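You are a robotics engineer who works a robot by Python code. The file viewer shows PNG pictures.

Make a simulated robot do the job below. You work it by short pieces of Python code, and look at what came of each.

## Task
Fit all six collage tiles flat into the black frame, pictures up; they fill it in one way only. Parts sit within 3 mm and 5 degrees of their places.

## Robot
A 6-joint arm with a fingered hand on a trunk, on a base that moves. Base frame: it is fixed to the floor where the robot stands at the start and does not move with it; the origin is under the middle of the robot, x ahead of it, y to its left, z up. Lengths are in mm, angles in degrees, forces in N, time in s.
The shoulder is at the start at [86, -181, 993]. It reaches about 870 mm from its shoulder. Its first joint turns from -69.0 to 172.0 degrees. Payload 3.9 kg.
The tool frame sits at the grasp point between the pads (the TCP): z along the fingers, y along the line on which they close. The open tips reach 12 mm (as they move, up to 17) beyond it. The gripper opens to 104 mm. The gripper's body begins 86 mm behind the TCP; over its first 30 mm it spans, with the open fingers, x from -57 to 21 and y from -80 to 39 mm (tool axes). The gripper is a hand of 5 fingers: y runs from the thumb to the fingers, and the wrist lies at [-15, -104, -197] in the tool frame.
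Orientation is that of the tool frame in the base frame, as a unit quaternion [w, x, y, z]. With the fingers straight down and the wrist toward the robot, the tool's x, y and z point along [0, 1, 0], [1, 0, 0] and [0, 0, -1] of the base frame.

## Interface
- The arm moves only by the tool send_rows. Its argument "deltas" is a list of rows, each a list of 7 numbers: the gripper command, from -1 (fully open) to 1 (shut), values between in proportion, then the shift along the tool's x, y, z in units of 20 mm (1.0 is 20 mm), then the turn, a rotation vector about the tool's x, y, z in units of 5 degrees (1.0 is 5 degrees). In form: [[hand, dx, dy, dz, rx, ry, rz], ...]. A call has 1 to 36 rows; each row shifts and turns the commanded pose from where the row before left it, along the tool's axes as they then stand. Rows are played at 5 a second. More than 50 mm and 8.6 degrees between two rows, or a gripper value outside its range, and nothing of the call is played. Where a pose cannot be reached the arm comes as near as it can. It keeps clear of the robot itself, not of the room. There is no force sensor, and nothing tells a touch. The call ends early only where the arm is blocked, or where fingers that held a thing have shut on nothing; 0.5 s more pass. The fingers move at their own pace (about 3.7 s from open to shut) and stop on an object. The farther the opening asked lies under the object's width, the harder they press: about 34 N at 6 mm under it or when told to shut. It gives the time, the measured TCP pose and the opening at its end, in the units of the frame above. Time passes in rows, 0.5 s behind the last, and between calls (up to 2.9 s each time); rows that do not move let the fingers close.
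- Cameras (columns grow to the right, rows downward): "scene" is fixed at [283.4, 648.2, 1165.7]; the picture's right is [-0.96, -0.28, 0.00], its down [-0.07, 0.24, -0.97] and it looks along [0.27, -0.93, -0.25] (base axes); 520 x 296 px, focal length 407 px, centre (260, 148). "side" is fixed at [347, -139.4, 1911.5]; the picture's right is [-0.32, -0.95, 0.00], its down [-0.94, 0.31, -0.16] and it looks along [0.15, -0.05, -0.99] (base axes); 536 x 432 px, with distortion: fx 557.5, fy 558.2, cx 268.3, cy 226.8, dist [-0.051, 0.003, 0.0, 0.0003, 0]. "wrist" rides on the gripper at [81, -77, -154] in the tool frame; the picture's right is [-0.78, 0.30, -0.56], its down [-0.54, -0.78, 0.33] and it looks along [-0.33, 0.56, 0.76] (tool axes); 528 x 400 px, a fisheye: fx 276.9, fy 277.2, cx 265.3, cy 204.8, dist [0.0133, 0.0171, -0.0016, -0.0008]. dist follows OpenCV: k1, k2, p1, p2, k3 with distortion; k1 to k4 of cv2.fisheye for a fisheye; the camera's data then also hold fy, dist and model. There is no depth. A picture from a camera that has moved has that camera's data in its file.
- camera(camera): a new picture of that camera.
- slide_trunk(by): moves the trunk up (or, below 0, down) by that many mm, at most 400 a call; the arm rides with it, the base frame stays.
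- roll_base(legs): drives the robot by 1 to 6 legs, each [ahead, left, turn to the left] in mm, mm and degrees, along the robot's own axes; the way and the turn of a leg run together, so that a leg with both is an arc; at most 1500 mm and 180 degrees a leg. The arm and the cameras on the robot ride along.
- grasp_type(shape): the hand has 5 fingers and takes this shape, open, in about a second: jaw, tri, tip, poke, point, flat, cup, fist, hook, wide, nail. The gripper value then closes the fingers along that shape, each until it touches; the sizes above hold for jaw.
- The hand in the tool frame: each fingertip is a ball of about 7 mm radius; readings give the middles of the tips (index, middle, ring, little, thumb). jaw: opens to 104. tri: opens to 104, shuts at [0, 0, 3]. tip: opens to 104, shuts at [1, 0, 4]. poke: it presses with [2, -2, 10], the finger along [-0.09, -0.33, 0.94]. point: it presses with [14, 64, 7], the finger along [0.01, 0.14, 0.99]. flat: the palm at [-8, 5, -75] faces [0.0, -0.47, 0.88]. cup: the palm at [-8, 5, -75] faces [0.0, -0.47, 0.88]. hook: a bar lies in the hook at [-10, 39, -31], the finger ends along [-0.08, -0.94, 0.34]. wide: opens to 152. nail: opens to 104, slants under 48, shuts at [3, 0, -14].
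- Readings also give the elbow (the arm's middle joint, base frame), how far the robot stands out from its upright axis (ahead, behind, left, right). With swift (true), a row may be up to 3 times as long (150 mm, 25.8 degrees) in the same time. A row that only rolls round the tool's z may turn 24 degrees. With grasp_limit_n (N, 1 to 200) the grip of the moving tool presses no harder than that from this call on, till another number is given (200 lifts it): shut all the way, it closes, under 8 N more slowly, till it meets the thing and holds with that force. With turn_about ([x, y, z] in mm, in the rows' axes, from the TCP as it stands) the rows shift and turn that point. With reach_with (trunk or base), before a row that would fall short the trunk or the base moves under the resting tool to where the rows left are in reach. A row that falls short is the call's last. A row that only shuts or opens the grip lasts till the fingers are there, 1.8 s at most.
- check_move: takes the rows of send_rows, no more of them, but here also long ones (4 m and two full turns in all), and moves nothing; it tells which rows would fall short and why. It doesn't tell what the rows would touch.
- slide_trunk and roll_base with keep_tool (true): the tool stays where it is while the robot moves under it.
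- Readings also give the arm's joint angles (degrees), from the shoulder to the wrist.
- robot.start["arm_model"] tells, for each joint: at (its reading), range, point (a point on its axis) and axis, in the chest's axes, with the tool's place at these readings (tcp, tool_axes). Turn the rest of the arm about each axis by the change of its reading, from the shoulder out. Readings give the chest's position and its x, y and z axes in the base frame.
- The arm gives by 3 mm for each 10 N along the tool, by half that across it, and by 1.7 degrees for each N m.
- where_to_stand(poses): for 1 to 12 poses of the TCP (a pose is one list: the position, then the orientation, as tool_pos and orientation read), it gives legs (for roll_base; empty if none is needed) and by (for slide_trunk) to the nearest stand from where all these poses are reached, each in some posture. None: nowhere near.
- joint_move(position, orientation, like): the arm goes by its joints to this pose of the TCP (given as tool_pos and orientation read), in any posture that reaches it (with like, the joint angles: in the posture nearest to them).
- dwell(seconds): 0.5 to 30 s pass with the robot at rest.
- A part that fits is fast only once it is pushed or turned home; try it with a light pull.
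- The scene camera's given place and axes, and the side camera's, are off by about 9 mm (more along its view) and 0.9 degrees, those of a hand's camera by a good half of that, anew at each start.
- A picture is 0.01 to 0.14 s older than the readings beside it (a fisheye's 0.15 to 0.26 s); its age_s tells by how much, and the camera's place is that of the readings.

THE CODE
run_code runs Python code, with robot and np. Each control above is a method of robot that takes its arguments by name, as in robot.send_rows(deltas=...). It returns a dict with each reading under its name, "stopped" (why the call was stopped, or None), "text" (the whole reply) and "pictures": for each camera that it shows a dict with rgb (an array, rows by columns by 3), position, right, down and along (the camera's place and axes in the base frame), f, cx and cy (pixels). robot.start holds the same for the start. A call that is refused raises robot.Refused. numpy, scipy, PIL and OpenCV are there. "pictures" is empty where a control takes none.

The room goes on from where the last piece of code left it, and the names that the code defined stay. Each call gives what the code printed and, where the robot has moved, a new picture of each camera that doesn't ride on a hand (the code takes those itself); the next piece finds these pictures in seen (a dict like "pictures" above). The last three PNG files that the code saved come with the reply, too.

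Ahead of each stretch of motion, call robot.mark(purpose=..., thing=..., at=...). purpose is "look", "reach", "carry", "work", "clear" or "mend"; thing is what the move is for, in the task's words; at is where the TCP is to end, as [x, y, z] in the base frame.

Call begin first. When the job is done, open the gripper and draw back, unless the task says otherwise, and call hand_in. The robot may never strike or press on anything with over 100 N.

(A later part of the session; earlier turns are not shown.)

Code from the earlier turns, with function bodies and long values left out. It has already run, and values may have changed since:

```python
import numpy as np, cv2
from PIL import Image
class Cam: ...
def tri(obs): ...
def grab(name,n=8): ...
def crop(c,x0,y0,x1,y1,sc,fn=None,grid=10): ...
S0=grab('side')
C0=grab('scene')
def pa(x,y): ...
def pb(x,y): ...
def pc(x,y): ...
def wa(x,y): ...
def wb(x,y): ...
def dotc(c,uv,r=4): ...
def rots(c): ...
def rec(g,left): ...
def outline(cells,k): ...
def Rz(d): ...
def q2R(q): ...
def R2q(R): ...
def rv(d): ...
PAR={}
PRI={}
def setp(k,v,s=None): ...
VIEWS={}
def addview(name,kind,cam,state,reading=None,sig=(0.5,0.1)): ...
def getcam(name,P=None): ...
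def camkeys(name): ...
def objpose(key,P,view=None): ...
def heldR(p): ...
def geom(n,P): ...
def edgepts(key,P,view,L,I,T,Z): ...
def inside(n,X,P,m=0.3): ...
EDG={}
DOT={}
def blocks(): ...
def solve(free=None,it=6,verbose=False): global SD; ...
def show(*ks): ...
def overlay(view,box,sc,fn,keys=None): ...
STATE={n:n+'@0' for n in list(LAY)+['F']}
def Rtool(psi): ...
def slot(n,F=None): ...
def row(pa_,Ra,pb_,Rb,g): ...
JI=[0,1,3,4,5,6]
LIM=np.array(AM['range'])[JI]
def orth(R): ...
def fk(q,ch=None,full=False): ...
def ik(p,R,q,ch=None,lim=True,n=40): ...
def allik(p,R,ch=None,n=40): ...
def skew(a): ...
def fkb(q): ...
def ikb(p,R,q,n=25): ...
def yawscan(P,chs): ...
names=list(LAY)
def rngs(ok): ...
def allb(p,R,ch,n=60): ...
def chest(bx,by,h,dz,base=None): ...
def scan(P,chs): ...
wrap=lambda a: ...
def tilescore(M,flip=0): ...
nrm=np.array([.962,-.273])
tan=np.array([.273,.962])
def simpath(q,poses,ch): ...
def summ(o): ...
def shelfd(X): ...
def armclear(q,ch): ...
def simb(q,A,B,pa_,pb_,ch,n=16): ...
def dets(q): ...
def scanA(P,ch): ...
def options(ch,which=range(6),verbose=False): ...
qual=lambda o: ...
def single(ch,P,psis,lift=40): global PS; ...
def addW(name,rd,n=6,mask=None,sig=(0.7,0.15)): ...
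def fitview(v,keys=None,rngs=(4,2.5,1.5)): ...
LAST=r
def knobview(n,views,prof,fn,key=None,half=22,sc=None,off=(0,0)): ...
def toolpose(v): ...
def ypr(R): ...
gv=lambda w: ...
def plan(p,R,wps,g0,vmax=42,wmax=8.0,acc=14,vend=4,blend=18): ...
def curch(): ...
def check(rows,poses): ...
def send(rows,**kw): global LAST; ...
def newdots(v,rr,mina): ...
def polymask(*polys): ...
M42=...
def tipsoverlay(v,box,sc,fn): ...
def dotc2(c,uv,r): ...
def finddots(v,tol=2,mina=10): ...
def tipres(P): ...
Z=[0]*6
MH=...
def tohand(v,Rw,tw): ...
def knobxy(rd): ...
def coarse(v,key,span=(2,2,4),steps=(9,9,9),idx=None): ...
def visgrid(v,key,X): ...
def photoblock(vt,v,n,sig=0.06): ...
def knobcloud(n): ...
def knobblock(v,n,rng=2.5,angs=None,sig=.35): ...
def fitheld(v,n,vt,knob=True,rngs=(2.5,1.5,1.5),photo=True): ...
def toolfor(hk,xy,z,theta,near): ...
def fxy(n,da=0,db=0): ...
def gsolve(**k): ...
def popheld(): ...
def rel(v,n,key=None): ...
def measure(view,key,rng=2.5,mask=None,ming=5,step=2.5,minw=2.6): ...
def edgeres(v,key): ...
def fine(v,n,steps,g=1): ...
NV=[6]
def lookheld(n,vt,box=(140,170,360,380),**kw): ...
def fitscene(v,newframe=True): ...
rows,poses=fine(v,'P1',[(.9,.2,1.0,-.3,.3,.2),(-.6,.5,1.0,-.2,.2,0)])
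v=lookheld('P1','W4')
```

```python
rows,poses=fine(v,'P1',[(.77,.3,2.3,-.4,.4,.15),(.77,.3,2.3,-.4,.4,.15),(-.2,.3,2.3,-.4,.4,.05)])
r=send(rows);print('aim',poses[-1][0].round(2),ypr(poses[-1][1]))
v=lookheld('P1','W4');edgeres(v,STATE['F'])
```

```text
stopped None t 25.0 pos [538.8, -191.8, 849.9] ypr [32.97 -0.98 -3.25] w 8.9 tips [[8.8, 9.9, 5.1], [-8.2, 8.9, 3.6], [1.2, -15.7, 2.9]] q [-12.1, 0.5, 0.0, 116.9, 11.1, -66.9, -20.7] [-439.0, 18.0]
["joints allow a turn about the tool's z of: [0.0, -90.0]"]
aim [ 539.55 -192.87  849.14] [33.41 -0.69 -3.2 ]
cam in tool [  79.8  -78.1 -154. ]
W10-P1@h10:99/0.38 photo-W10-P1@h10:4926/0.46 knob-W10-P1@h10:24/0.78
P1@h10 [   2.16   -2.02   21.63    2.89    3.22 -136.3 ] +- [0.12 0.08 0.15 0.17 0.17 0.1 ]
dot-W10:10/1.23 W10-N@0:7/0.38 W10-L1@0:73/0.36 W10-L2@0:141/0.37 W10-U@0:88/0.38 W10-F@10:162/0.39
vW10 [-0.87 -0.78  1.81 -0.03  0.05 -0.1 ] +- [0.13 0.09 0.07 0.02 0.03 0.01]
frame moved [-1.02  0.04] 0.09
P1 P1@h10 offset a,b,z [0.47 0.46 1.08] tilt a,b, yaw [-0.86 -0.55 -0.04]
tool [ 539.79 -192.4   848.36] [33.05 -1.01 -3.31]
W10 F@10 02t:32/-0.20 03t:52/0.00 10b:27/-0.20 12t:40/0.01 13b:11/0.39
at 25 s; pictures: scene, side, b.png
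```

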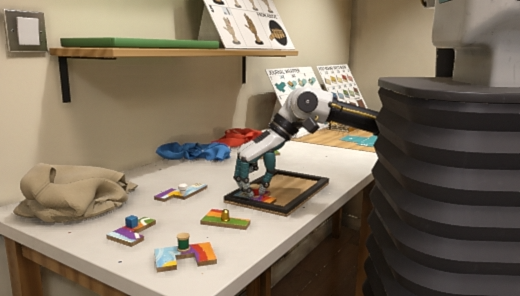

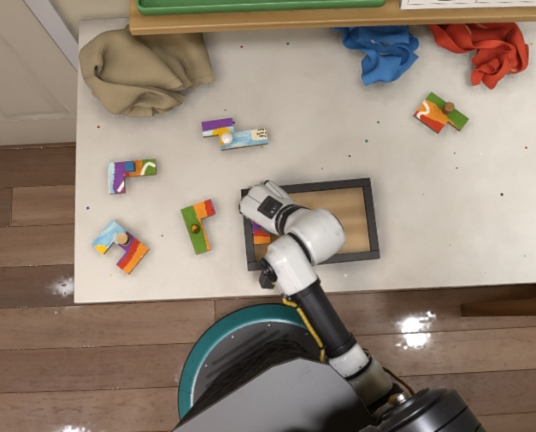

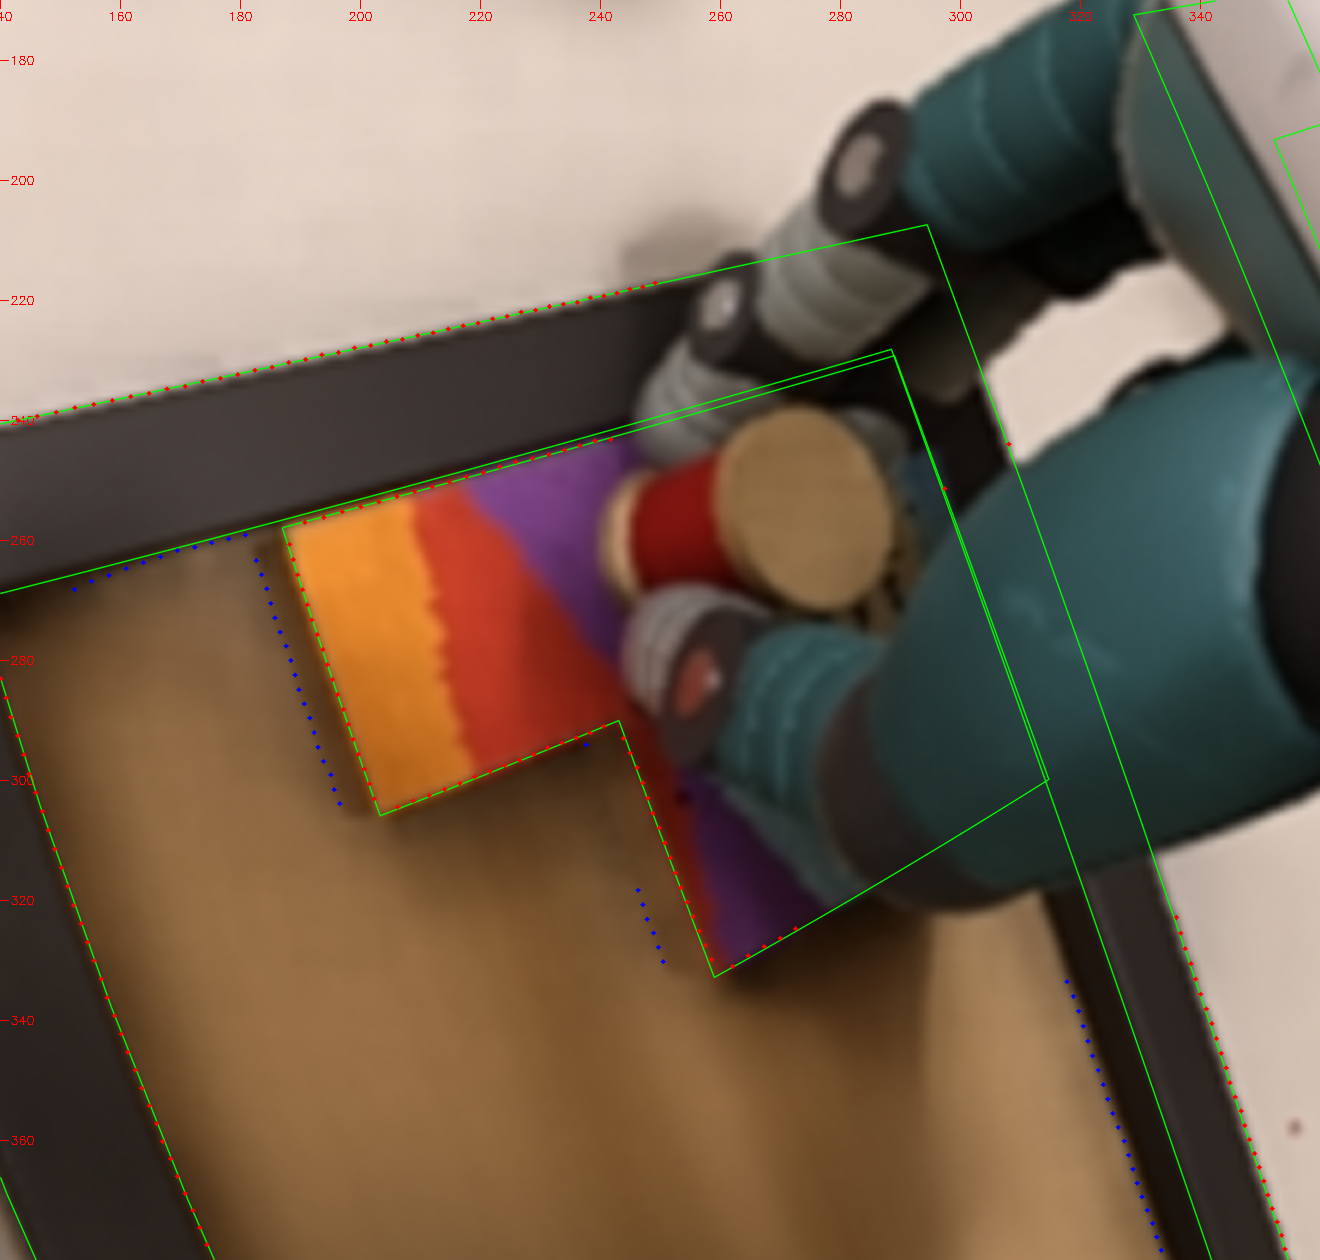

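```python
S1=grab('side');C1=grab('scene')
def shift(a,b,box):
    x0,y0,x1,y1=box;A=a.img[y0:y1,x0:x1].mean(-1).astype(np.float32);B=b.img[y0-3:y1+3,x0-3:x1+3].mean(-1).astype(np.float32)
    M=np.array([[1,0,3],[0,1,3]],np.float32);cc,M=cv2.findTransformECC(A,B,M,cv2.MOTION_TRANSLATION,(3,100,1e-6),None,1);return (M[:,2]-3).round(2),round(cc,3)
print('side right end',shift(S0,S1,(356,172,380,200)),shift(S0,S1,(362,240,388,264)),'left near',shift(S0,S1,(243,252,260,276)),'L2',shift(S0,S1,(175,195,220,258)))
print('scene far-left corner',shift(C0,C1,(219,190,234,208)),'near-left',shift(C0,C1,(276,200,298,220)),'right',shift(C0,C1,(314,172,334,190)),'L2',shift(C0,C1,(196,208,254,232)))
Image.fromarray(np.concatenate([crop(C0,215,165,335,222,10),crop(C1,215,165,335,222,10)])).save('a.png')
_op=objpose
def objpose(key,P,view=None):
    p=P[key]
    if len(p)==6 and '@h' not in key: return Rz(p[2])@rv([p[4],p[5],0]),np.array([p[0],p[1],P['zt'][0]+p[3]+(P['Fh'][0] if '@in' in key else 0)])
    return _op(key,P,view)
for v_ in('W6','W7','W8','W9','W10'):
    k=VIEWS[v_]['state']['F'];setp('F@t',np.r_[PAR[k],0,0,0]);EDG[(v_,'F@t')]=EDG[(v_,k)];solve(['F@t']);show('F@t');EDG.pop((v_,'F@t'))
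    R,t=objpose('F@t',PAR);print('  z at left end',(R@[-120,0,0]+t)[2]-PAR['zt'][0])
```

```text
side right end (array([-1.73, -0.01], dtype=float32), 0.993) (array([-1.69, -0.1 ], dtype=float32), 0.997) left near (array([-1.36, -0.2 ], dtype=float32), 0.963) L2 (array([ 0.02, -0.01], dtype=float32), 1.0)
scene far-left corner (array([-1.08,  0.35], dtype=float32), 0.989) near-left (array([-0.42,  0.08], dtype=float32), 0.932) right (array([-0.69,  0.34], dtype=float32), 0.992) L2 (array([0.  , 0.03], dtype=float32), 0.996)
F@t [ 499.88 -283.85 -103.36   -2.05    1.17   -0.13] +- [0.27 0.08 0.07 0.59 0.34 0.2 ]
  z at left end -2.323897676222714
F@t [ 499.6  -283.95 -103.34   -1.45    0.84   -0.01] +- [0.25 0.06 0.07 0.47 0.25 0.15]
  z at left end -1.4836575713444518
F@t [ 500.6  -283.01 -103.42   -2.34    1.29   -0.12] +- [0.26 0.06 0.07 0.5  0.27 0.15]
  z at left end -2.59330235896266
F@t [ 501.27 -282.02 -103.47   -2.51    1.37   -0.1 ] +- [0.26 0.06 0.07 0.51 0.28 0.15]
  z at left end -2.7303082839027866
F@t [ 501.17 -281.13 -103.35   -1.79    0.99   -0.04] +- [0.32 0.07 0.08 0.63 0.34 0.16]
  z at left end -1.8859891904780852
at 25 s; pictures: a.png
```

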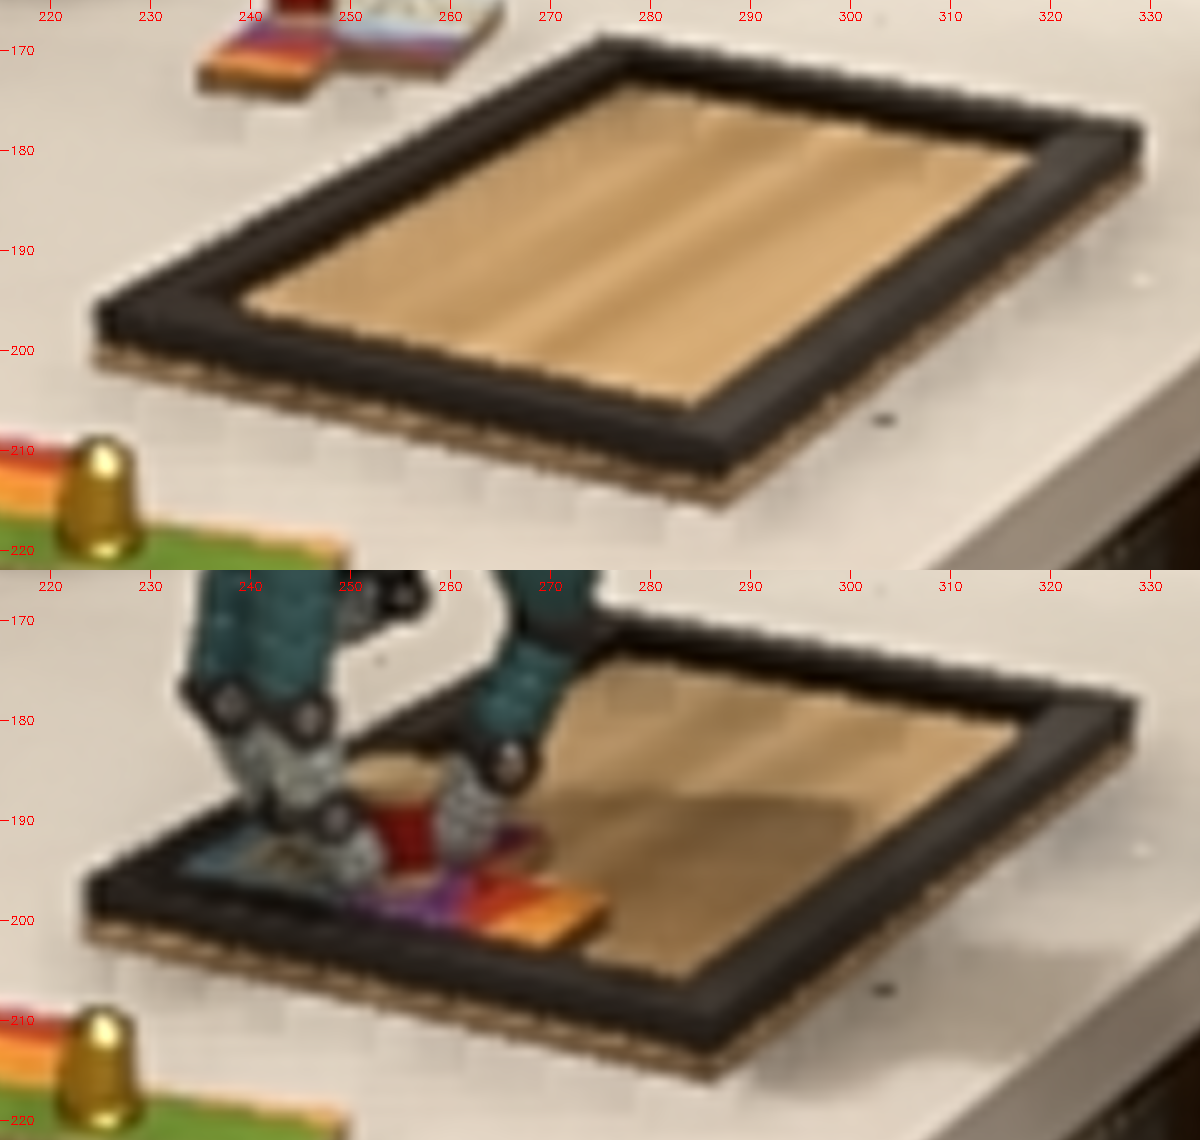

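```python
def release(v,n,steps,w=34):
    rows,poses=fine(v,n,steps);return rows+[[gv(w)]+Z],poses[-1]
def setin(n,a=0,b=0,yaw=0):
    k='%s@in%d'%(n,NV[0]);setp(k,[*fxy(n,a,b),slot(n)[2]+yaw],[1,1,1]);STATE[n]=k;popheld()
def lookfree(box=(0,0,528,400),sc=3):
    NV[0]+=1;v='W%d'%NV[0];popheld();addW(v,LAST,mask=M42,sig=(1.2,.25));fitscene(v,False);overlay(v,box,sc,'a.png');p,R=toolpose(v);print('tool',p.round(2),ypr(R));return v
rows,(p,R)=release(v,'P1',[(.4,.3,-.2,-.6,-.3,0)])
zt=PAR['zt'][0];T=PAR['N@0'];tg=np.array([T[0],T[1],zt+54])-Rtool(-70)@[.8,-1,0]
rows2,poses=plan(p,R,[(p+[0,0,48],33,42),(tg+[0,0,22],-70,42),(tg,-70,42)],36,vmax=36,acc=12);check(rows+rows2,poses)
robot.mark(purpose='carry',thing='collage tile with the red spool',at=p.tolist());r=send(rows[:-1]+[rows[-1]])
if not r['stopped']:
    robot.mark(purpose='reach',thing='collage tile with the white knob',at=(tg-[0,0,28]).tolist());r=send(rows2)
setin('P1',.4,.3);v=lookfree();print('aim',tg)
knobview('N',[v],[(6,0),(11,15.5)],'b.png')
```

```text
19 rows {'ok': True, 'mg': 10.2, 'sg': 0.31, 'dq': 9.1, 'end': [34.0, -10.0, 52.0, -46.0, -87.0, 92.0]} shelf 61.0 | would fall short: row 5, 6, 7, 8, 9, 10, 11, 12, 13, 14, 15, 16, 17, 18, 19 (row 5: the arm would meet the robot's body; short by 4.0 mm and 1.0 degrees; another posture of the arm reaches the last pose; with reach_with the robot looks for a place from which the rows are in reach)
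stopped None t 26.7 pos [541.3, -192.7, 848.0] ypr [32.97 -0.74 -3.77] w 34.8 tips [[8.2, 25.6, 3.7], [-9.0, 24.5, 4.2], [0.0, -25.5, 2.5]] q [-12.4, 0.5, 0.0, 116.8, 11.3, -65.9, -20.8] [-439.0, 18.0]
["joints allow a turn about the tool's z of: [0.0, -90.0]"]
stopped None t 27.8 pos [549.1, -191.8, 894.4] ypr [28.15  0.12  0.2 ] w 41.5 tips [[9.3, 28.0, 3.9], [-9.1, 27.9, 4.0], [-0.3, -28.7, 3.4]] q [-7.8, 0.5, 0.0, 121.9, 9.1, -78.0, -13.1] [-439.0, 18.0]
["out of reach, approached as far as the arm can: row 4 (row 4: the arm would meet the robot's body; short by 13.0 mm and 8.0 degrees)", "joints allow a turn about the tool's z of: [0.0, -90.0]"]
cam in tool [  80.5  -77.7 -153.5]
dot-W11:14/0.56 W11-N@0:18/0.32 W11-L1@0:76/0.41 W11-L2@0:133/0.36 W11-U@0:121/0.34 W11-F@10:180/0.40 W11-P1@in10:67/1.87
vW11 [-4.32  6.53  0.53  1.07  0.02 -0.64] +- [0.13 0.1  0.06 0.02 0.03 0.01]
frame moved [0. 0.] 0.0
P1 P1@in10 offset a,b,z [0.4 0.3 0. ] tilt a,b, yaw [0. 0. 0.]
tool [ 546.31 -193.62  890.16] [29.23  0.22 -0.57]
aim [ 711.87399261 -182.15895325  872.44682665]
at 28 s; pictures: scene, side, a.png, b.png
```

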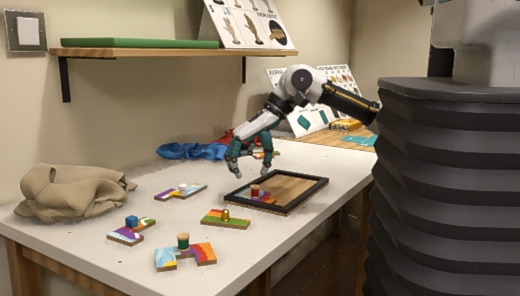

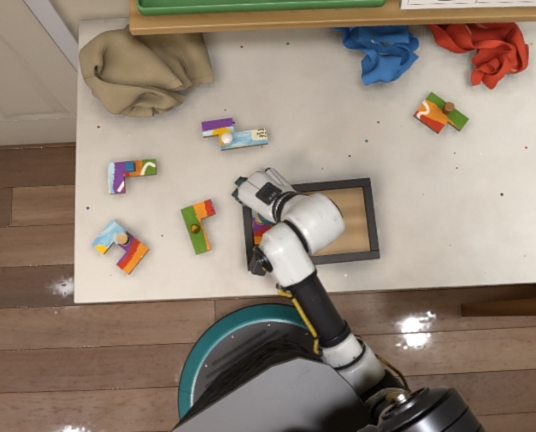

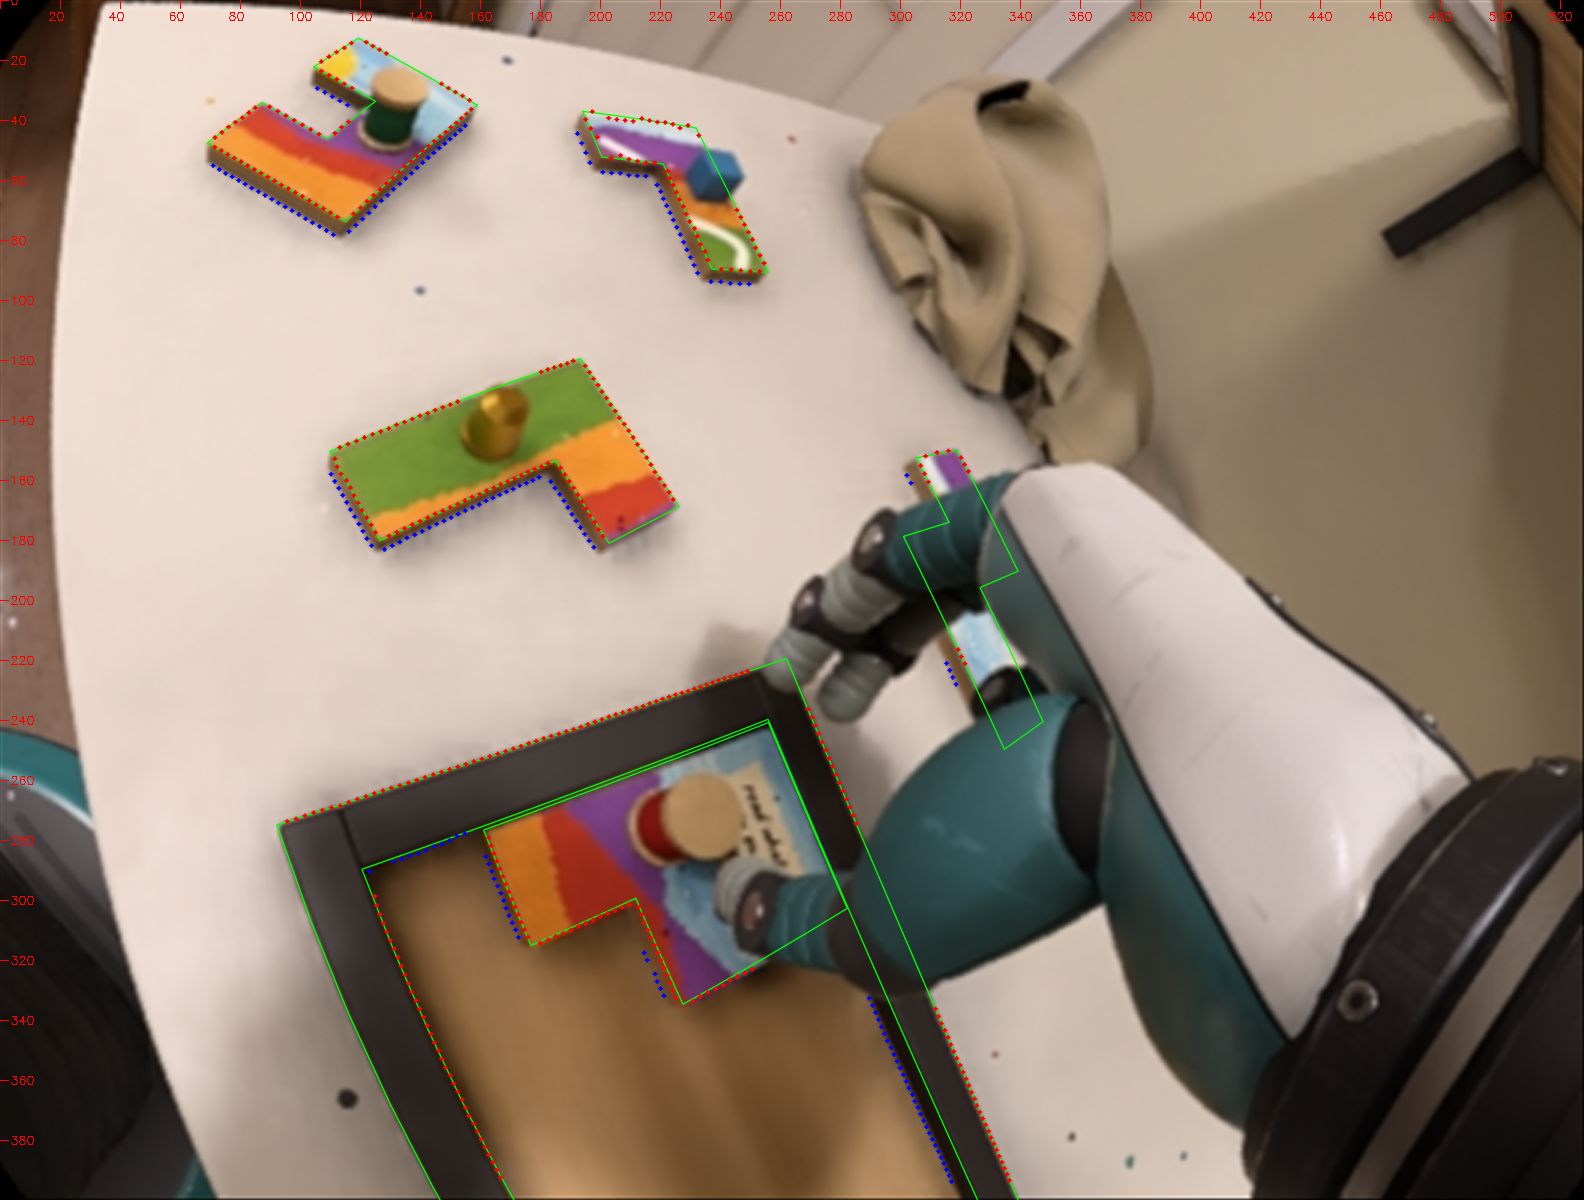

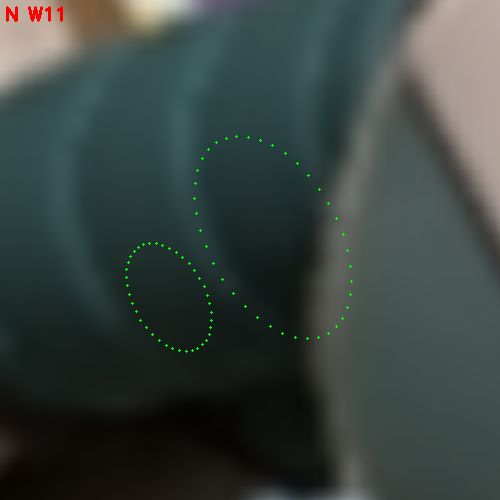

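```python
ps_=[robot.camera(camera='wrist')['pictures']['wrist'] for i in range(4)];print([(p_['age_s'],p_['position']) for p_ in ps_],VIEWS['W11']['cam'].pos)
def dropview(v):
    for k in [k for k in EDG if k[0]==v]:EDG.pop(k)
    DOT.pop(v,None);PRI.pop('v'+v,None)
dropview('W11')
NV[0]+=1;v='W%d'%NV[0];addW(v,LAST,mask=M42,sig=(1.2,.25));fitscene(v);print(toolpose(v)[0],ypr(toolpose(v)[1]));edgeres(v,STATE['F']);edgeres(v,STATE['P1'])
overlay(v,(80,200,320,400),6,'b.png')
```

```text
[(0.241, array([ 443.1, -157.8, 1048.3])), (0.241, array([ 443.1, -157.8, 1048.3])), (0.241, array([ 443.1, -157.8, 1048.3])), (0.241, array([ 443.1, -157.8, 1048.3]))] [ 443.1 -157.8 1048.3]
cam in tool [  80.5  -77.7 -153.5]
dot-W12:14/0.66 W12-N@0:18/0.37 W12-L1@0:76/0.42 W12-L2@0:133/0.37 W12-U@0:121/0.34 W12-P1@in12:90/0.53 W12-F@12:179/0.37
vW12 [-4.01  6.37  0.48  1.04 -0.03 -0.66] +- [0.17 0.12 0.08 0.02 0.03 0.01]
frame moved [-0.04  0.2 ] -0.01
P1 P1@in12 offset a,b,z [1.54 0.3  0.  ] tilt a,b, yaw [ 0.    0.   -0.94]
[ 546.40750335 -193.66032893  890.32460336] [29.24  0.21 -0.52]
W12 F@12 02t:42/-0.11 03t:63/-0.01 10b:28/-0.10 12t:35/-0.09 13b:11/-0.70
W12 P1@in12 00b:13/0.11 00t:14/0.01 01t:13/-0.09 02b:6/0.08 02t:13/-0.17 03t:10/0.23 04t:4/0.33 05t:17/0.15
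at 28 s; pictures: b.png
```

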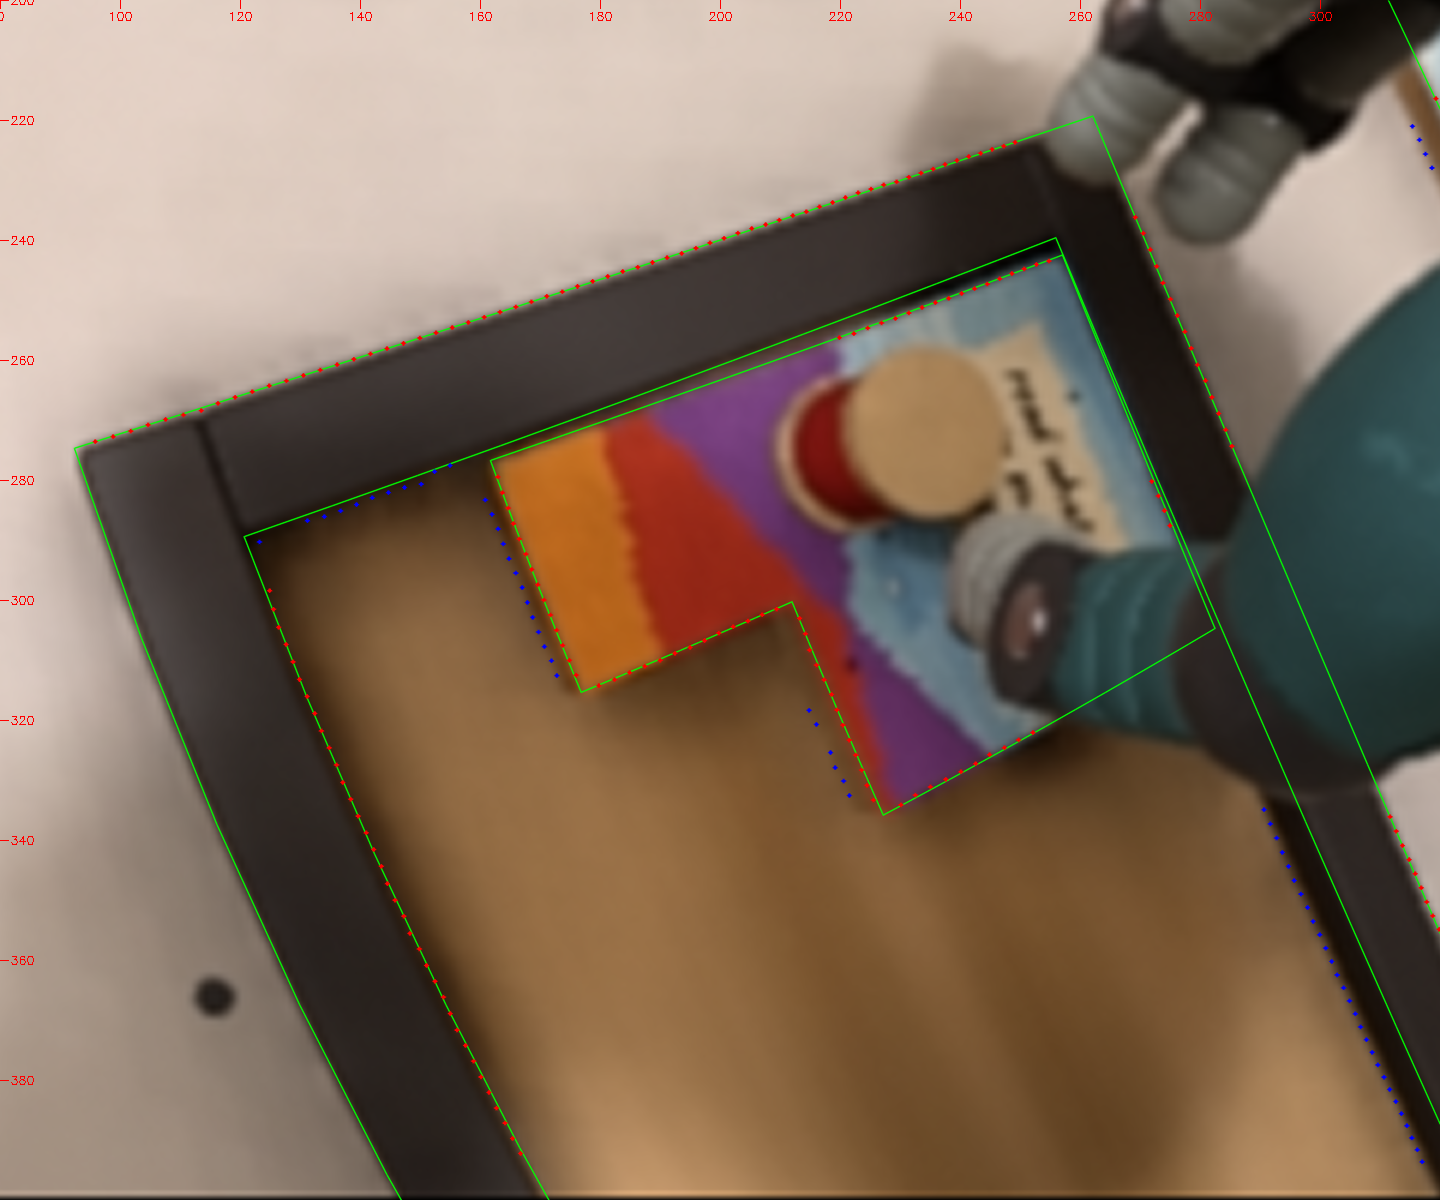

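```python
for v_ in('W4','W6','W7','W8','W9','W10'):PRI['v'+v_]=(np.zeros(6),np.array([2.5]*3+[.4]*3))
PRI['vW12']=(np.zeros(6),np.array([10]*3+[2]*3))
def readpose(): return np.array(LAST['tool_pos']),q2R(LAST['orientation'])
def chk(wps,start=None,sub=1):
    p,R=start or readpose();rows=[];psi=ypr(R)[0]
    for w in wps:
        n=max(sub,int(np.ceil(abs(w[1]-psi)/30)));a=p.copy();b=psi
        for s in np.linspace(0,1,n+1)[1:]:
            p2=a*(1-s)+np.array(w[0])*s;R2=Rtool(b*(1-s)+w[1]*s);rows.append(row(p,R,p2,R2,0));p,R=p2,R2
        psi=w[1]
    t=robot.check_move(deltas=[[float(a) for a in x] for x in rows])['text'].split('\n')[0]
    return 'OK' if t.startswith('every') else '%d rows: '%len(rows)+t[t.find('(row'):][:90]
p,R=readpose();T=PAR['N@0'];sN=slot('N');print(sN)
for ps in(-60,-70,-80):
    tg=np.array([T[0],T[1],zt+54])
    print(ps,'direct',chk([(tg+[0,0,20],ps),(tg-[0,0,28],ps)]))
    for via,pv in(([600,-195,890],25),([620,-200,890],10),([620,-220,890],0)):
        print(ps,via,chk([(via,pv),(tg+[0,0,16],ps),(tg-[0,0,28],ps)]))
    for via in([630,-255,885],[640,-300,885]):
        print('   carry',via,chk([([600,-195,890],25),(tg+[0,0,16],ps),(via,ps+90),([sN[0],sN[1],885],ps+177),([sN[0],sN[1],848],ps+177),([sN[0],sN[1],895],ps+177),([632,-622,895],10),([632,-622,842],10)]))
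```

```text
[ 539.89938127 -323.43723399 -103.23354393]
-60 direct 4 rows: (row 1: the arm would meet the robot's body; short by 55.0 mm and 29.0 degrees; another po
-60 [600, -195, 890] 5 rows: (row 2: the arm would meet the robot's body; short by 24.0 mm and 18.0 degrees; another po
-60 [620, -200, 890] 5 rows: (row 1: the arm would meet the robot's body; short by 72.0 mm and 18.0 degrees; another po
-60 [620, -220, 890] 4 rows: (row 1: the arm would meet the robot's body; short by 76.0 mm and 28.0 degrees; another po
   carry [630, -255, 885] 17 rows: (row 2: the arm would meet the robot's body; short by 24.0 mm and 18.0 degrees; another po
   carry [640, -300, 885] 17 rows: (row 2: the arm would meet the robot's body; short by 24.0 mm and 18.0 degrees; another po
-70 direct 5 rows: (row 1: the arm would meet the robot's body; short by 41.0 mm and 24.0 degrees; another po
-70 [600, -195, 890] 6 rows: (row 2: the arm would meet the robot's body; short by 17.0 mm and 14.0 degrees; another po
-70 [620, -200, 890] 5 rows: (row 1: the arm would meet the robot's body; short by 72.0 mm and 18.0 degrees; another po
-70 [620, -220, 890] 5 rows: (row 1: the arm would meet the robot's body; short by 76.0 mm and 28.0 degrees; another po
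   carry [630, -255, 885] 18 rows: (row 2: the arm would meet the robot's body; short by 17.0 mm and 14.0 degrees; another po
   carry [640, -300, 885] 18 rows: (row 2: the arm would meet the robot's body; short by 17.0 mm and 14.0 degrees; another po
-80 direct 5 rows: (row 1: the arm would meet the robot's body; short by 41.0 mm and 27.0 degrees; another po
-80 [600, -195, 890] 6 rows: (row 2: the arm would meet the robot's body; short by 19.0 mm and 18.0 degrees; another po
-80 [620, -200, 890] 5 rows: (row 1: the arm would meet the robot's body; short by 72.0 mm and 18.0 degrees; another po
-80 [620, -220, 890] 5 rows: (row 1: the arm would meet the robot's body; short by 76.0 mm and 28.0 degrees; another po
   carry [630, -255, 885] 17 rows: (row 2: the arm would meet the robot's body; short by 19.0 mm and 18.0 degrees; another po
   carry [640, -300, 885] 17 rows: (row 2: the arm would meet the robot's body; short by 19.0 mm and 18.0 degrees; another po
at 28 s; pictures: scene, side
```

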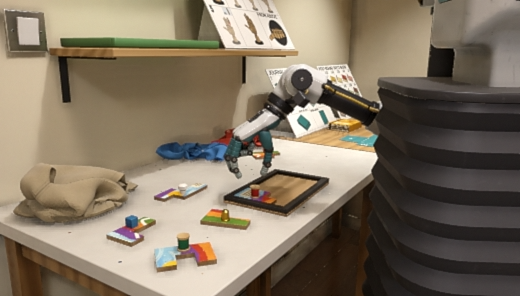

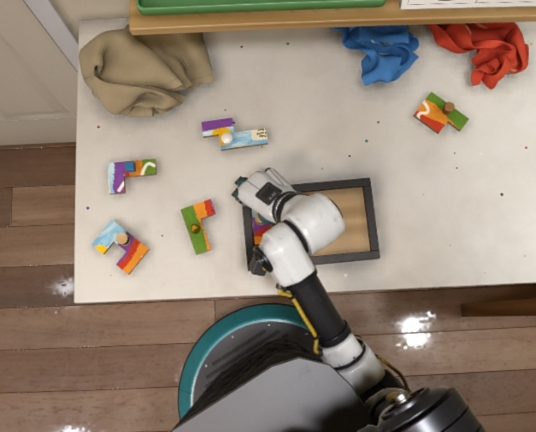

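```python
import re
def jchk(qs):
    ch=curch();q0=np.array(LAST['joint angles'])[JI];P=[fk(q,ch) for q in [q0]+list(qs)]
    t=robot.check_move(deltas=[[float(a) for a in row(*P[i],*P[i+1],0)] for i in range(len(qs))])['text'].split('\n')[0]
    m=re.search(r'\(row (\d+): ([^;]*)',t);return (int(m.group(1))-1,m.group(2)) if m else (None,None)
q0=np.array(LAST['joint angles'])[JI]
for q1,q4 in((-20,115),(-10,115),(0,105),(10,95),(15,85),(20,75),(25,70),(30,60),(35,52),(40,45),(50,40)):
    qa=q0.copy();qa[1]=12;qb=np.array([q1,12,q4,0,-75,10.]);qs=[qa]+[qa*(1-s)+qb*s for s in(.25,.5,.75,1)]
    for q2 in np.arange(8,-23,-1.):
        q=qb.copy();q[1]=q2;qs.append(q)
    i,why=jchk(qs);print(q1,q4,None if i is None else (qs[i],why,fkb(qs[i][None])[2][0,2].round()))
```

```text
-20 115 (array([-20.,   0., 115.,   0., -75.,  10.]), "the arm would meet the robot's body", array([ -46., -179., -320.]))
-10 115 (array([-10.,   0., 115.,   0., -75.,  10.]), "the arm would meet the robot's body", array([  11., -179., -330.]))
0 105 (array([  0.,  -1., 105.,   0., -75.,  10.]), "the arm would meet the robot's body", array([  69., -173., -330.]))
10 95 (array([ 10., -10.,  95.,   0., -75.,  10.]), "the arm would meet the robot's body", array([ 125., -121., -315.]))
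15 85 (array([ 15., -10.,  85.,   0., -75.,  10.]), "the arm would meet the robot's body", array([ 152., -121., -306.]))
20 75 (array([ 20., -11.,  75.,   0., -75.,  10.]), "the arm would meet the robot's body", array([ 178., -116., -294.]))
25 70 (array([ 25., -12.,  70.,   0., -75.,  10.]), "the arm would meet the robot's body", array([ 203., -110., -280.]))
30 60 (array([ 30., -14.,  60.,   0., -75.,  10.]), "the arm would meet the robot's body", array([ 225.,  -99., -262.]))
35 52 (array([ 35., -15.,  52.,   0., -75.,  10.]), "the arm would meet the robot's body", array([ 247.,  -93., -243.]))
40 45 (array([ 40., -17.,  45.,   0., -75.,  10.]), "the arm would meet the robot's body", array([ 265.,  -82., -222.]))
50 40 (array([ 50., -20.,  40.,   0., -75.,  10.]), "the arm would meet the robot's body", array([ 296.,  -65., -176.]))
at 28 s; pictures: scene, side
```

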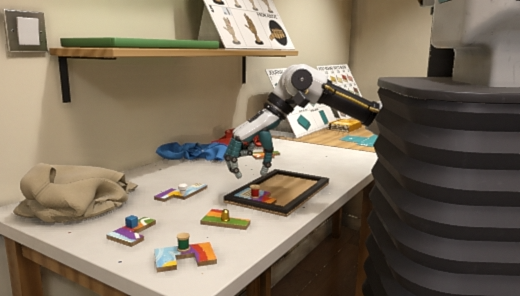

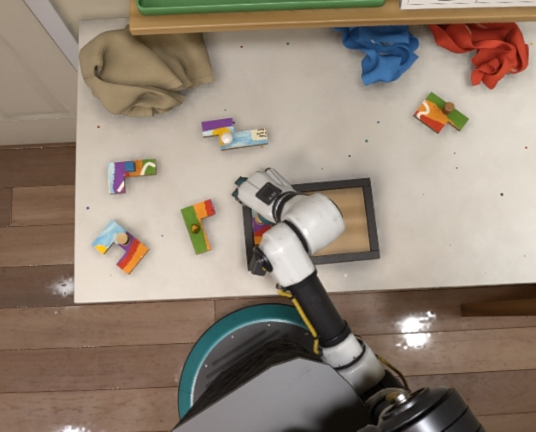

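```python
q2min=lambda q1:np.interp(q1,[-5,0,5,10,15,20,25,30,35,40,50],[.7,0,-1,-9,-9.3,-10,-11,-13,-14,-16,-19])
margin=lambda q:np.minimum(np.minimum(q-LIM[:,0],LIM[:,1]-q).min(-1),2.5*(q[...,1]-q2min(q[...,0])))
def summ(o):
    Qs=np.array([a[0] for a in o]);return dict(ok=all(a[1] for a in o),mg=round(float(margin(Qs[1:]).min()),1),sg=round(float(min(a[2] for a in o)),2),dq=round(float(max(a[3] for a in o)),1),end=Qs[-1].round().tolist())
def simb(q,A,B,pa_,pb_,ch,n=16):
    ok=np.ones(len(q),bool);mg=np.full(len(q),99.);sg=mg.copy();cl=np.full(len(q),999.);tr=np.zeros(len(q))
    for s in np.linspace(0,1,n):
        p=(A*(1-s)+B*s-ch[0])@ch[1];R=ch[1].T@np.array([Rtool(x) for x in pa_*(1-s)+pb_*s])
        q2,o,g=ikb(np.broadcast_to(p,(len(q),3)),R,q,7);ok&=o;tr+=abs(q2-q).max(1);q=q2
        mg=np.minimum(mg,margin(q));sg=np.minimum(sg,g);cl=np.minimum(cl,armclear(q,ch))
    return q,ok,mg,sg,cl,tr
def check(rows,poses):
    o=simpath(np.array(LAST['joint angles'])[JI],poses,curch());c=robot.check_move(deltas=[[float(a) for a in x] for x in rows[:36]]);t=c['text'].split('\n')[0]
    print(len(rows),'rows',summ(o),'shelf',armclear(np.array([a[0] for a in o]),curch()).min().round(),'|',t[max(t.find('(row'),0):][:90]);return t.startswith('every')
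tg=np.array([T[0],T[1],zt+54])-Rtool(-70)@[.8,-1,0]
for via,pv in(([640,-200,892],22),([660,-205,890],15),([680,-200,888],10),([680,-215,888],0)):
    rows,poses=plan(p,R,[(via,pv,42),(tg+[0,0,14],-70,42),(tg,-70,42)],42,vmax=36,acc=12);check(rows,poses)
for ps in(-60,-70,-80):
  for via,pv in(([630,-255,885],90),([670,-230,885],70)):
    print('carry',ps,via,chk([([680,-200,888],15),(tg+[0,0,16],ps),(tg-[0,0,28],ps),(tg+[0,0,16],ps),(via,ps+pv),([sN[0],sN[1],885],ps+177),([sN[0],sN[1],848],ps+177),([sN[0],sN[1],895],ps+177),([632,-622,895],10),([632,-622,842],10)]))
PTS12=np.array([[*PAR[n+'@0'][:2],842] for n in names]+[[*slot(n)[:2],849] for n in names])
G2=[(*(nrm*a+tan*b),h,0) for a in(-20,0,20,40,60,80,110) for b in range(180,421,30) for h in(-15,-10,-5,0,5,10,20)]
out=[]
for g in G2:
    ch=chest(*g);r_=options(ch,[3,4,5]);r_['P2']=single(ch,PTS12[7],[-127,-117])
    b=[max(r_[n],key=qual,default=None) for n in r_];out.append((min(qual(x) if x else -1 for x in b),np.round(g),b))
for o in sorted(out,key=lambda o:-o[0])[:8]:print(o)
```

```text
17 rows {'ok': True, 'mg': -1.1, 'sg': 0.31, 'dq': 8.7, 'end': [33.0, -10.0, 52.0, -46.0, -87.0, 92.0]} shelf 65.0 | (row 11: the arm would meet the robot's body; short by 5.0 mm and 6.0 degrees; another pos
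17 rows {'ok': True, 'mg': 0.7, 'sg': 0.31, 'dq': 8.5, 'end': [33.0, -10.0, 52.0, -46.0, -87.0, 92.0]} shelf 65.0 | every row is in reach
17 rows {'ok': True, 'mg': 0.9, 'sg': 0.31, 'dq': 8.4, 'end': [33.0, -10.0, 52.0, -46.0, -87.0, 92.0]} shelf 65.0 | every row is in reach
15 rows {'ok': True, 'mg': 0.8, 'sg': 0.31, 'dq': 8.9, 'end': [33.0, -10.0, 52.0, -46.0, -87.0, 92.0]} shelf 64.0 | (row 3: the arm would meet the robot's body; short by 24.0 mm and 5.0 degrees; another pos
carry -60 [630, -255, 885] OK
carry -60 [670, -230, 885] OK
carry -70 [630, -255, 885] OK
carry -70 [670, -230, 885] OK
carry -80 [630, -255, 885] OK
carry -80 [670, -230, 885] OK
(1.0, array([109., 312.,  -5.,   0.]), [(-10, -99, 23, 0.32, 161, 49), (-110, -34, 14, 0.2, 145, 56), (0, -46, 12, 0.21, 219, 92), (-117, 0, 10, 0.36, 177, 69)])
(0.9, array([101., 283.,  -5.,   0.]), [(-10, -99, 20, 0.32, 161, 47), (-110, -34, 14, 0.22, 145, 54), (20, -26, 16, 0.21, 253, 90), (-117, 0, 9, 0.38, 177, 70)])
(0.84, array([ 82., 289.,  -5.,   0.]), [(-10, -99, 20, 0.26, 161, 36), (-110, -34, 16, 0.25, 145, 47), (10, -36, 11, 0.2, 236, 86), (-117, 0, 11, 0.35, 177, 64)])
(0.8, array([ 90., 317.,  -5.,   0.]), [(-10, -99, 23, 0.27, 161, 39), (-110, -34, 17, 0.23, 145, 48), (-10, -56, 8, 0.17, 200, 86), (-117, 0, 13, 0.33, 177, 62)])
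(0.8, array([129., 307., -10.,   0.]), [(-10, -99, 17, 0.34, 161, 51), (-110, -34, 16, 0.26, 145, 56), (20, -26, 12, 0.17, 253, 92), (-117, 0, 11, 0.38, 177, 69)])
(0.8, array([129., 307.,  -5.,   0.]), [(-10, -99, 22, 0.34, 161, 58), (-120, -44, 8, 0.18, 135, 57), (20, -26, 21, 0.18, 253, 96), (-117, 0, 8, 0.38, 177, 74)])
(0.8, array([140., 272., -10.,   0.]), [(-10, -99, 9, 0.37, 161, 56), (-120, -44, 9, 0.26, 135, 56), (40, -6, 11, 0.19, 252, 91), (-117, 0, 8, 0.42, 177, 76)])
(0.8, array([148., 301., -10.,   0.]), [(-10, -99, 17, 0.36, 161, 59), (-110, -34, 12, 0.22, 145, 63), (30, -16, 18, 0.17, 255, 95), (-117, 0, 10, 0.4, 177, 75)])
at 28 s; pictures: scene, side
```

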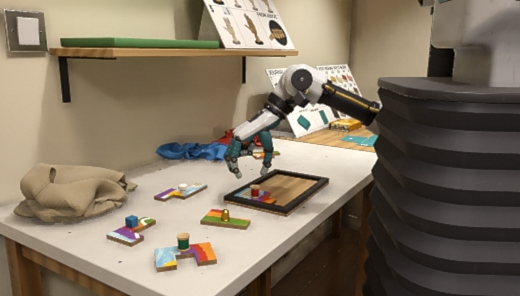

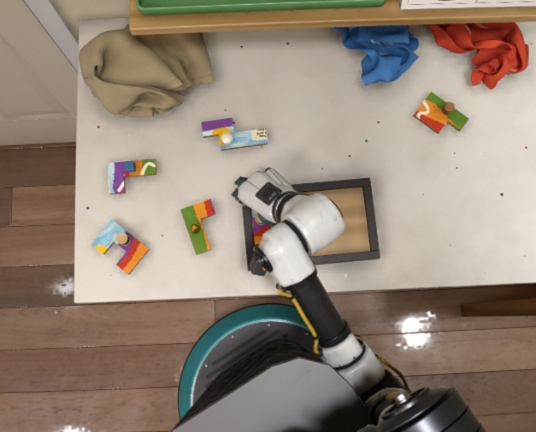

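```python
def settle(s=0.5):
    global LAST
    LAST=robot.dwell(seconds=s);r=LAST;print('settled t',r['clock'],'pos',r['tool_pos'],ypr(q2R(r['orientation'])),'w',r['gripper_width'],[r['fingertips'][i] for i in(0,1,4)],r['joint angles'])
rows,poses=plan(p,R,[([675,-203,890],18,42),(tg+[0,0,14],-70,42),(tg,-70,42)],42,vmax=36,acc=12)
if check(rows,poses):
    robot.mark(purpose='reach',thing='collage tile with the white knob',at=(tg-[0,0,28]).tolist());r=send(rows);settle()
    v=lookfree();print('aim',tg);measure(v,'N@0',2);edgeres(v,'N@0')
    c=getcam(v);u=c.proj([*T[:2],zt+20])[0];crop(c,u[0]-30,u[1]-30,u[0]+30,u[1]+30,14,'c.png')
    knobview('N',[v,'C0'],[(6,0),(11,15.5)],'b.png')
```

```text
17 rows {'ok': True, 'mg': 1.7, 'sg': 0.31, 'dq': 8.9, 'end': [33.0, -10.0, 52.0, -46.0, -87.0, 92.0]} shelf 65.0 | every row is in reach
stopped None t 31.7 pos [714.0, -183.6, 872.5] ypr [-70.3    0.06  -0.34] w 41.2 tips [[9.3, 28.0, 3.9], [-9.1, 27.9, 4.0], [-0.3, -28.7, 3.4]] q [33.2, -10.6, 0.0, 53.2, -46.1, -87.4, 92.5] [-439.0, 18.0]
["joints allow a turn about the tool's z of: [30.0, -180.0]"]
settled t 32.2 pos [713.2, -184.0, 871.1] [-70.19   0.15  -0.21] w 41.2 [[9.3, 28.0, 3.9], [-9.1, 27.9, 4.0], [-0.3, -28.7, 3.4]] [33.1, -10.6, 0.0, 53.1, -46.1, -87.3, 92.5]
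cam in tool [  81.1  -78.8 -155.1]
dot-W13:14/1.68 W13-P2@0:41/0.39 W13-N@0:112/0.37 W13-F@12:36/1.08 W13-P1@in12:5/3.66
vW13 [-1.49  0.05  0.8  -0.02  0.06  0.07] +- [0.13 0.12 0.12 0.02 0.02 0.02]
frame moved [0. 0.] 0.0
P1 P1@in12 offset a,b,z [1.54 0.3  0.  ] tilt a,b, yaw [ 0.    0.   -0.94]
tool [ 713.17 -182.23  870.78] [-70.31   0.03  -0.25]
aim [ 711.87399261 -182.15895325  872.44682665]
W13 N@0 01t:13/0.00 02t:27/-0.00 03b:9/-0.30 03t:7/-0.10 04t:13/0.00 05b:12/-0.10 05t:14/-0.10 06t:17/0.10 07t:1/0.20
at 32 s; pictures: scene, side, a.png, c.png, b.png
```

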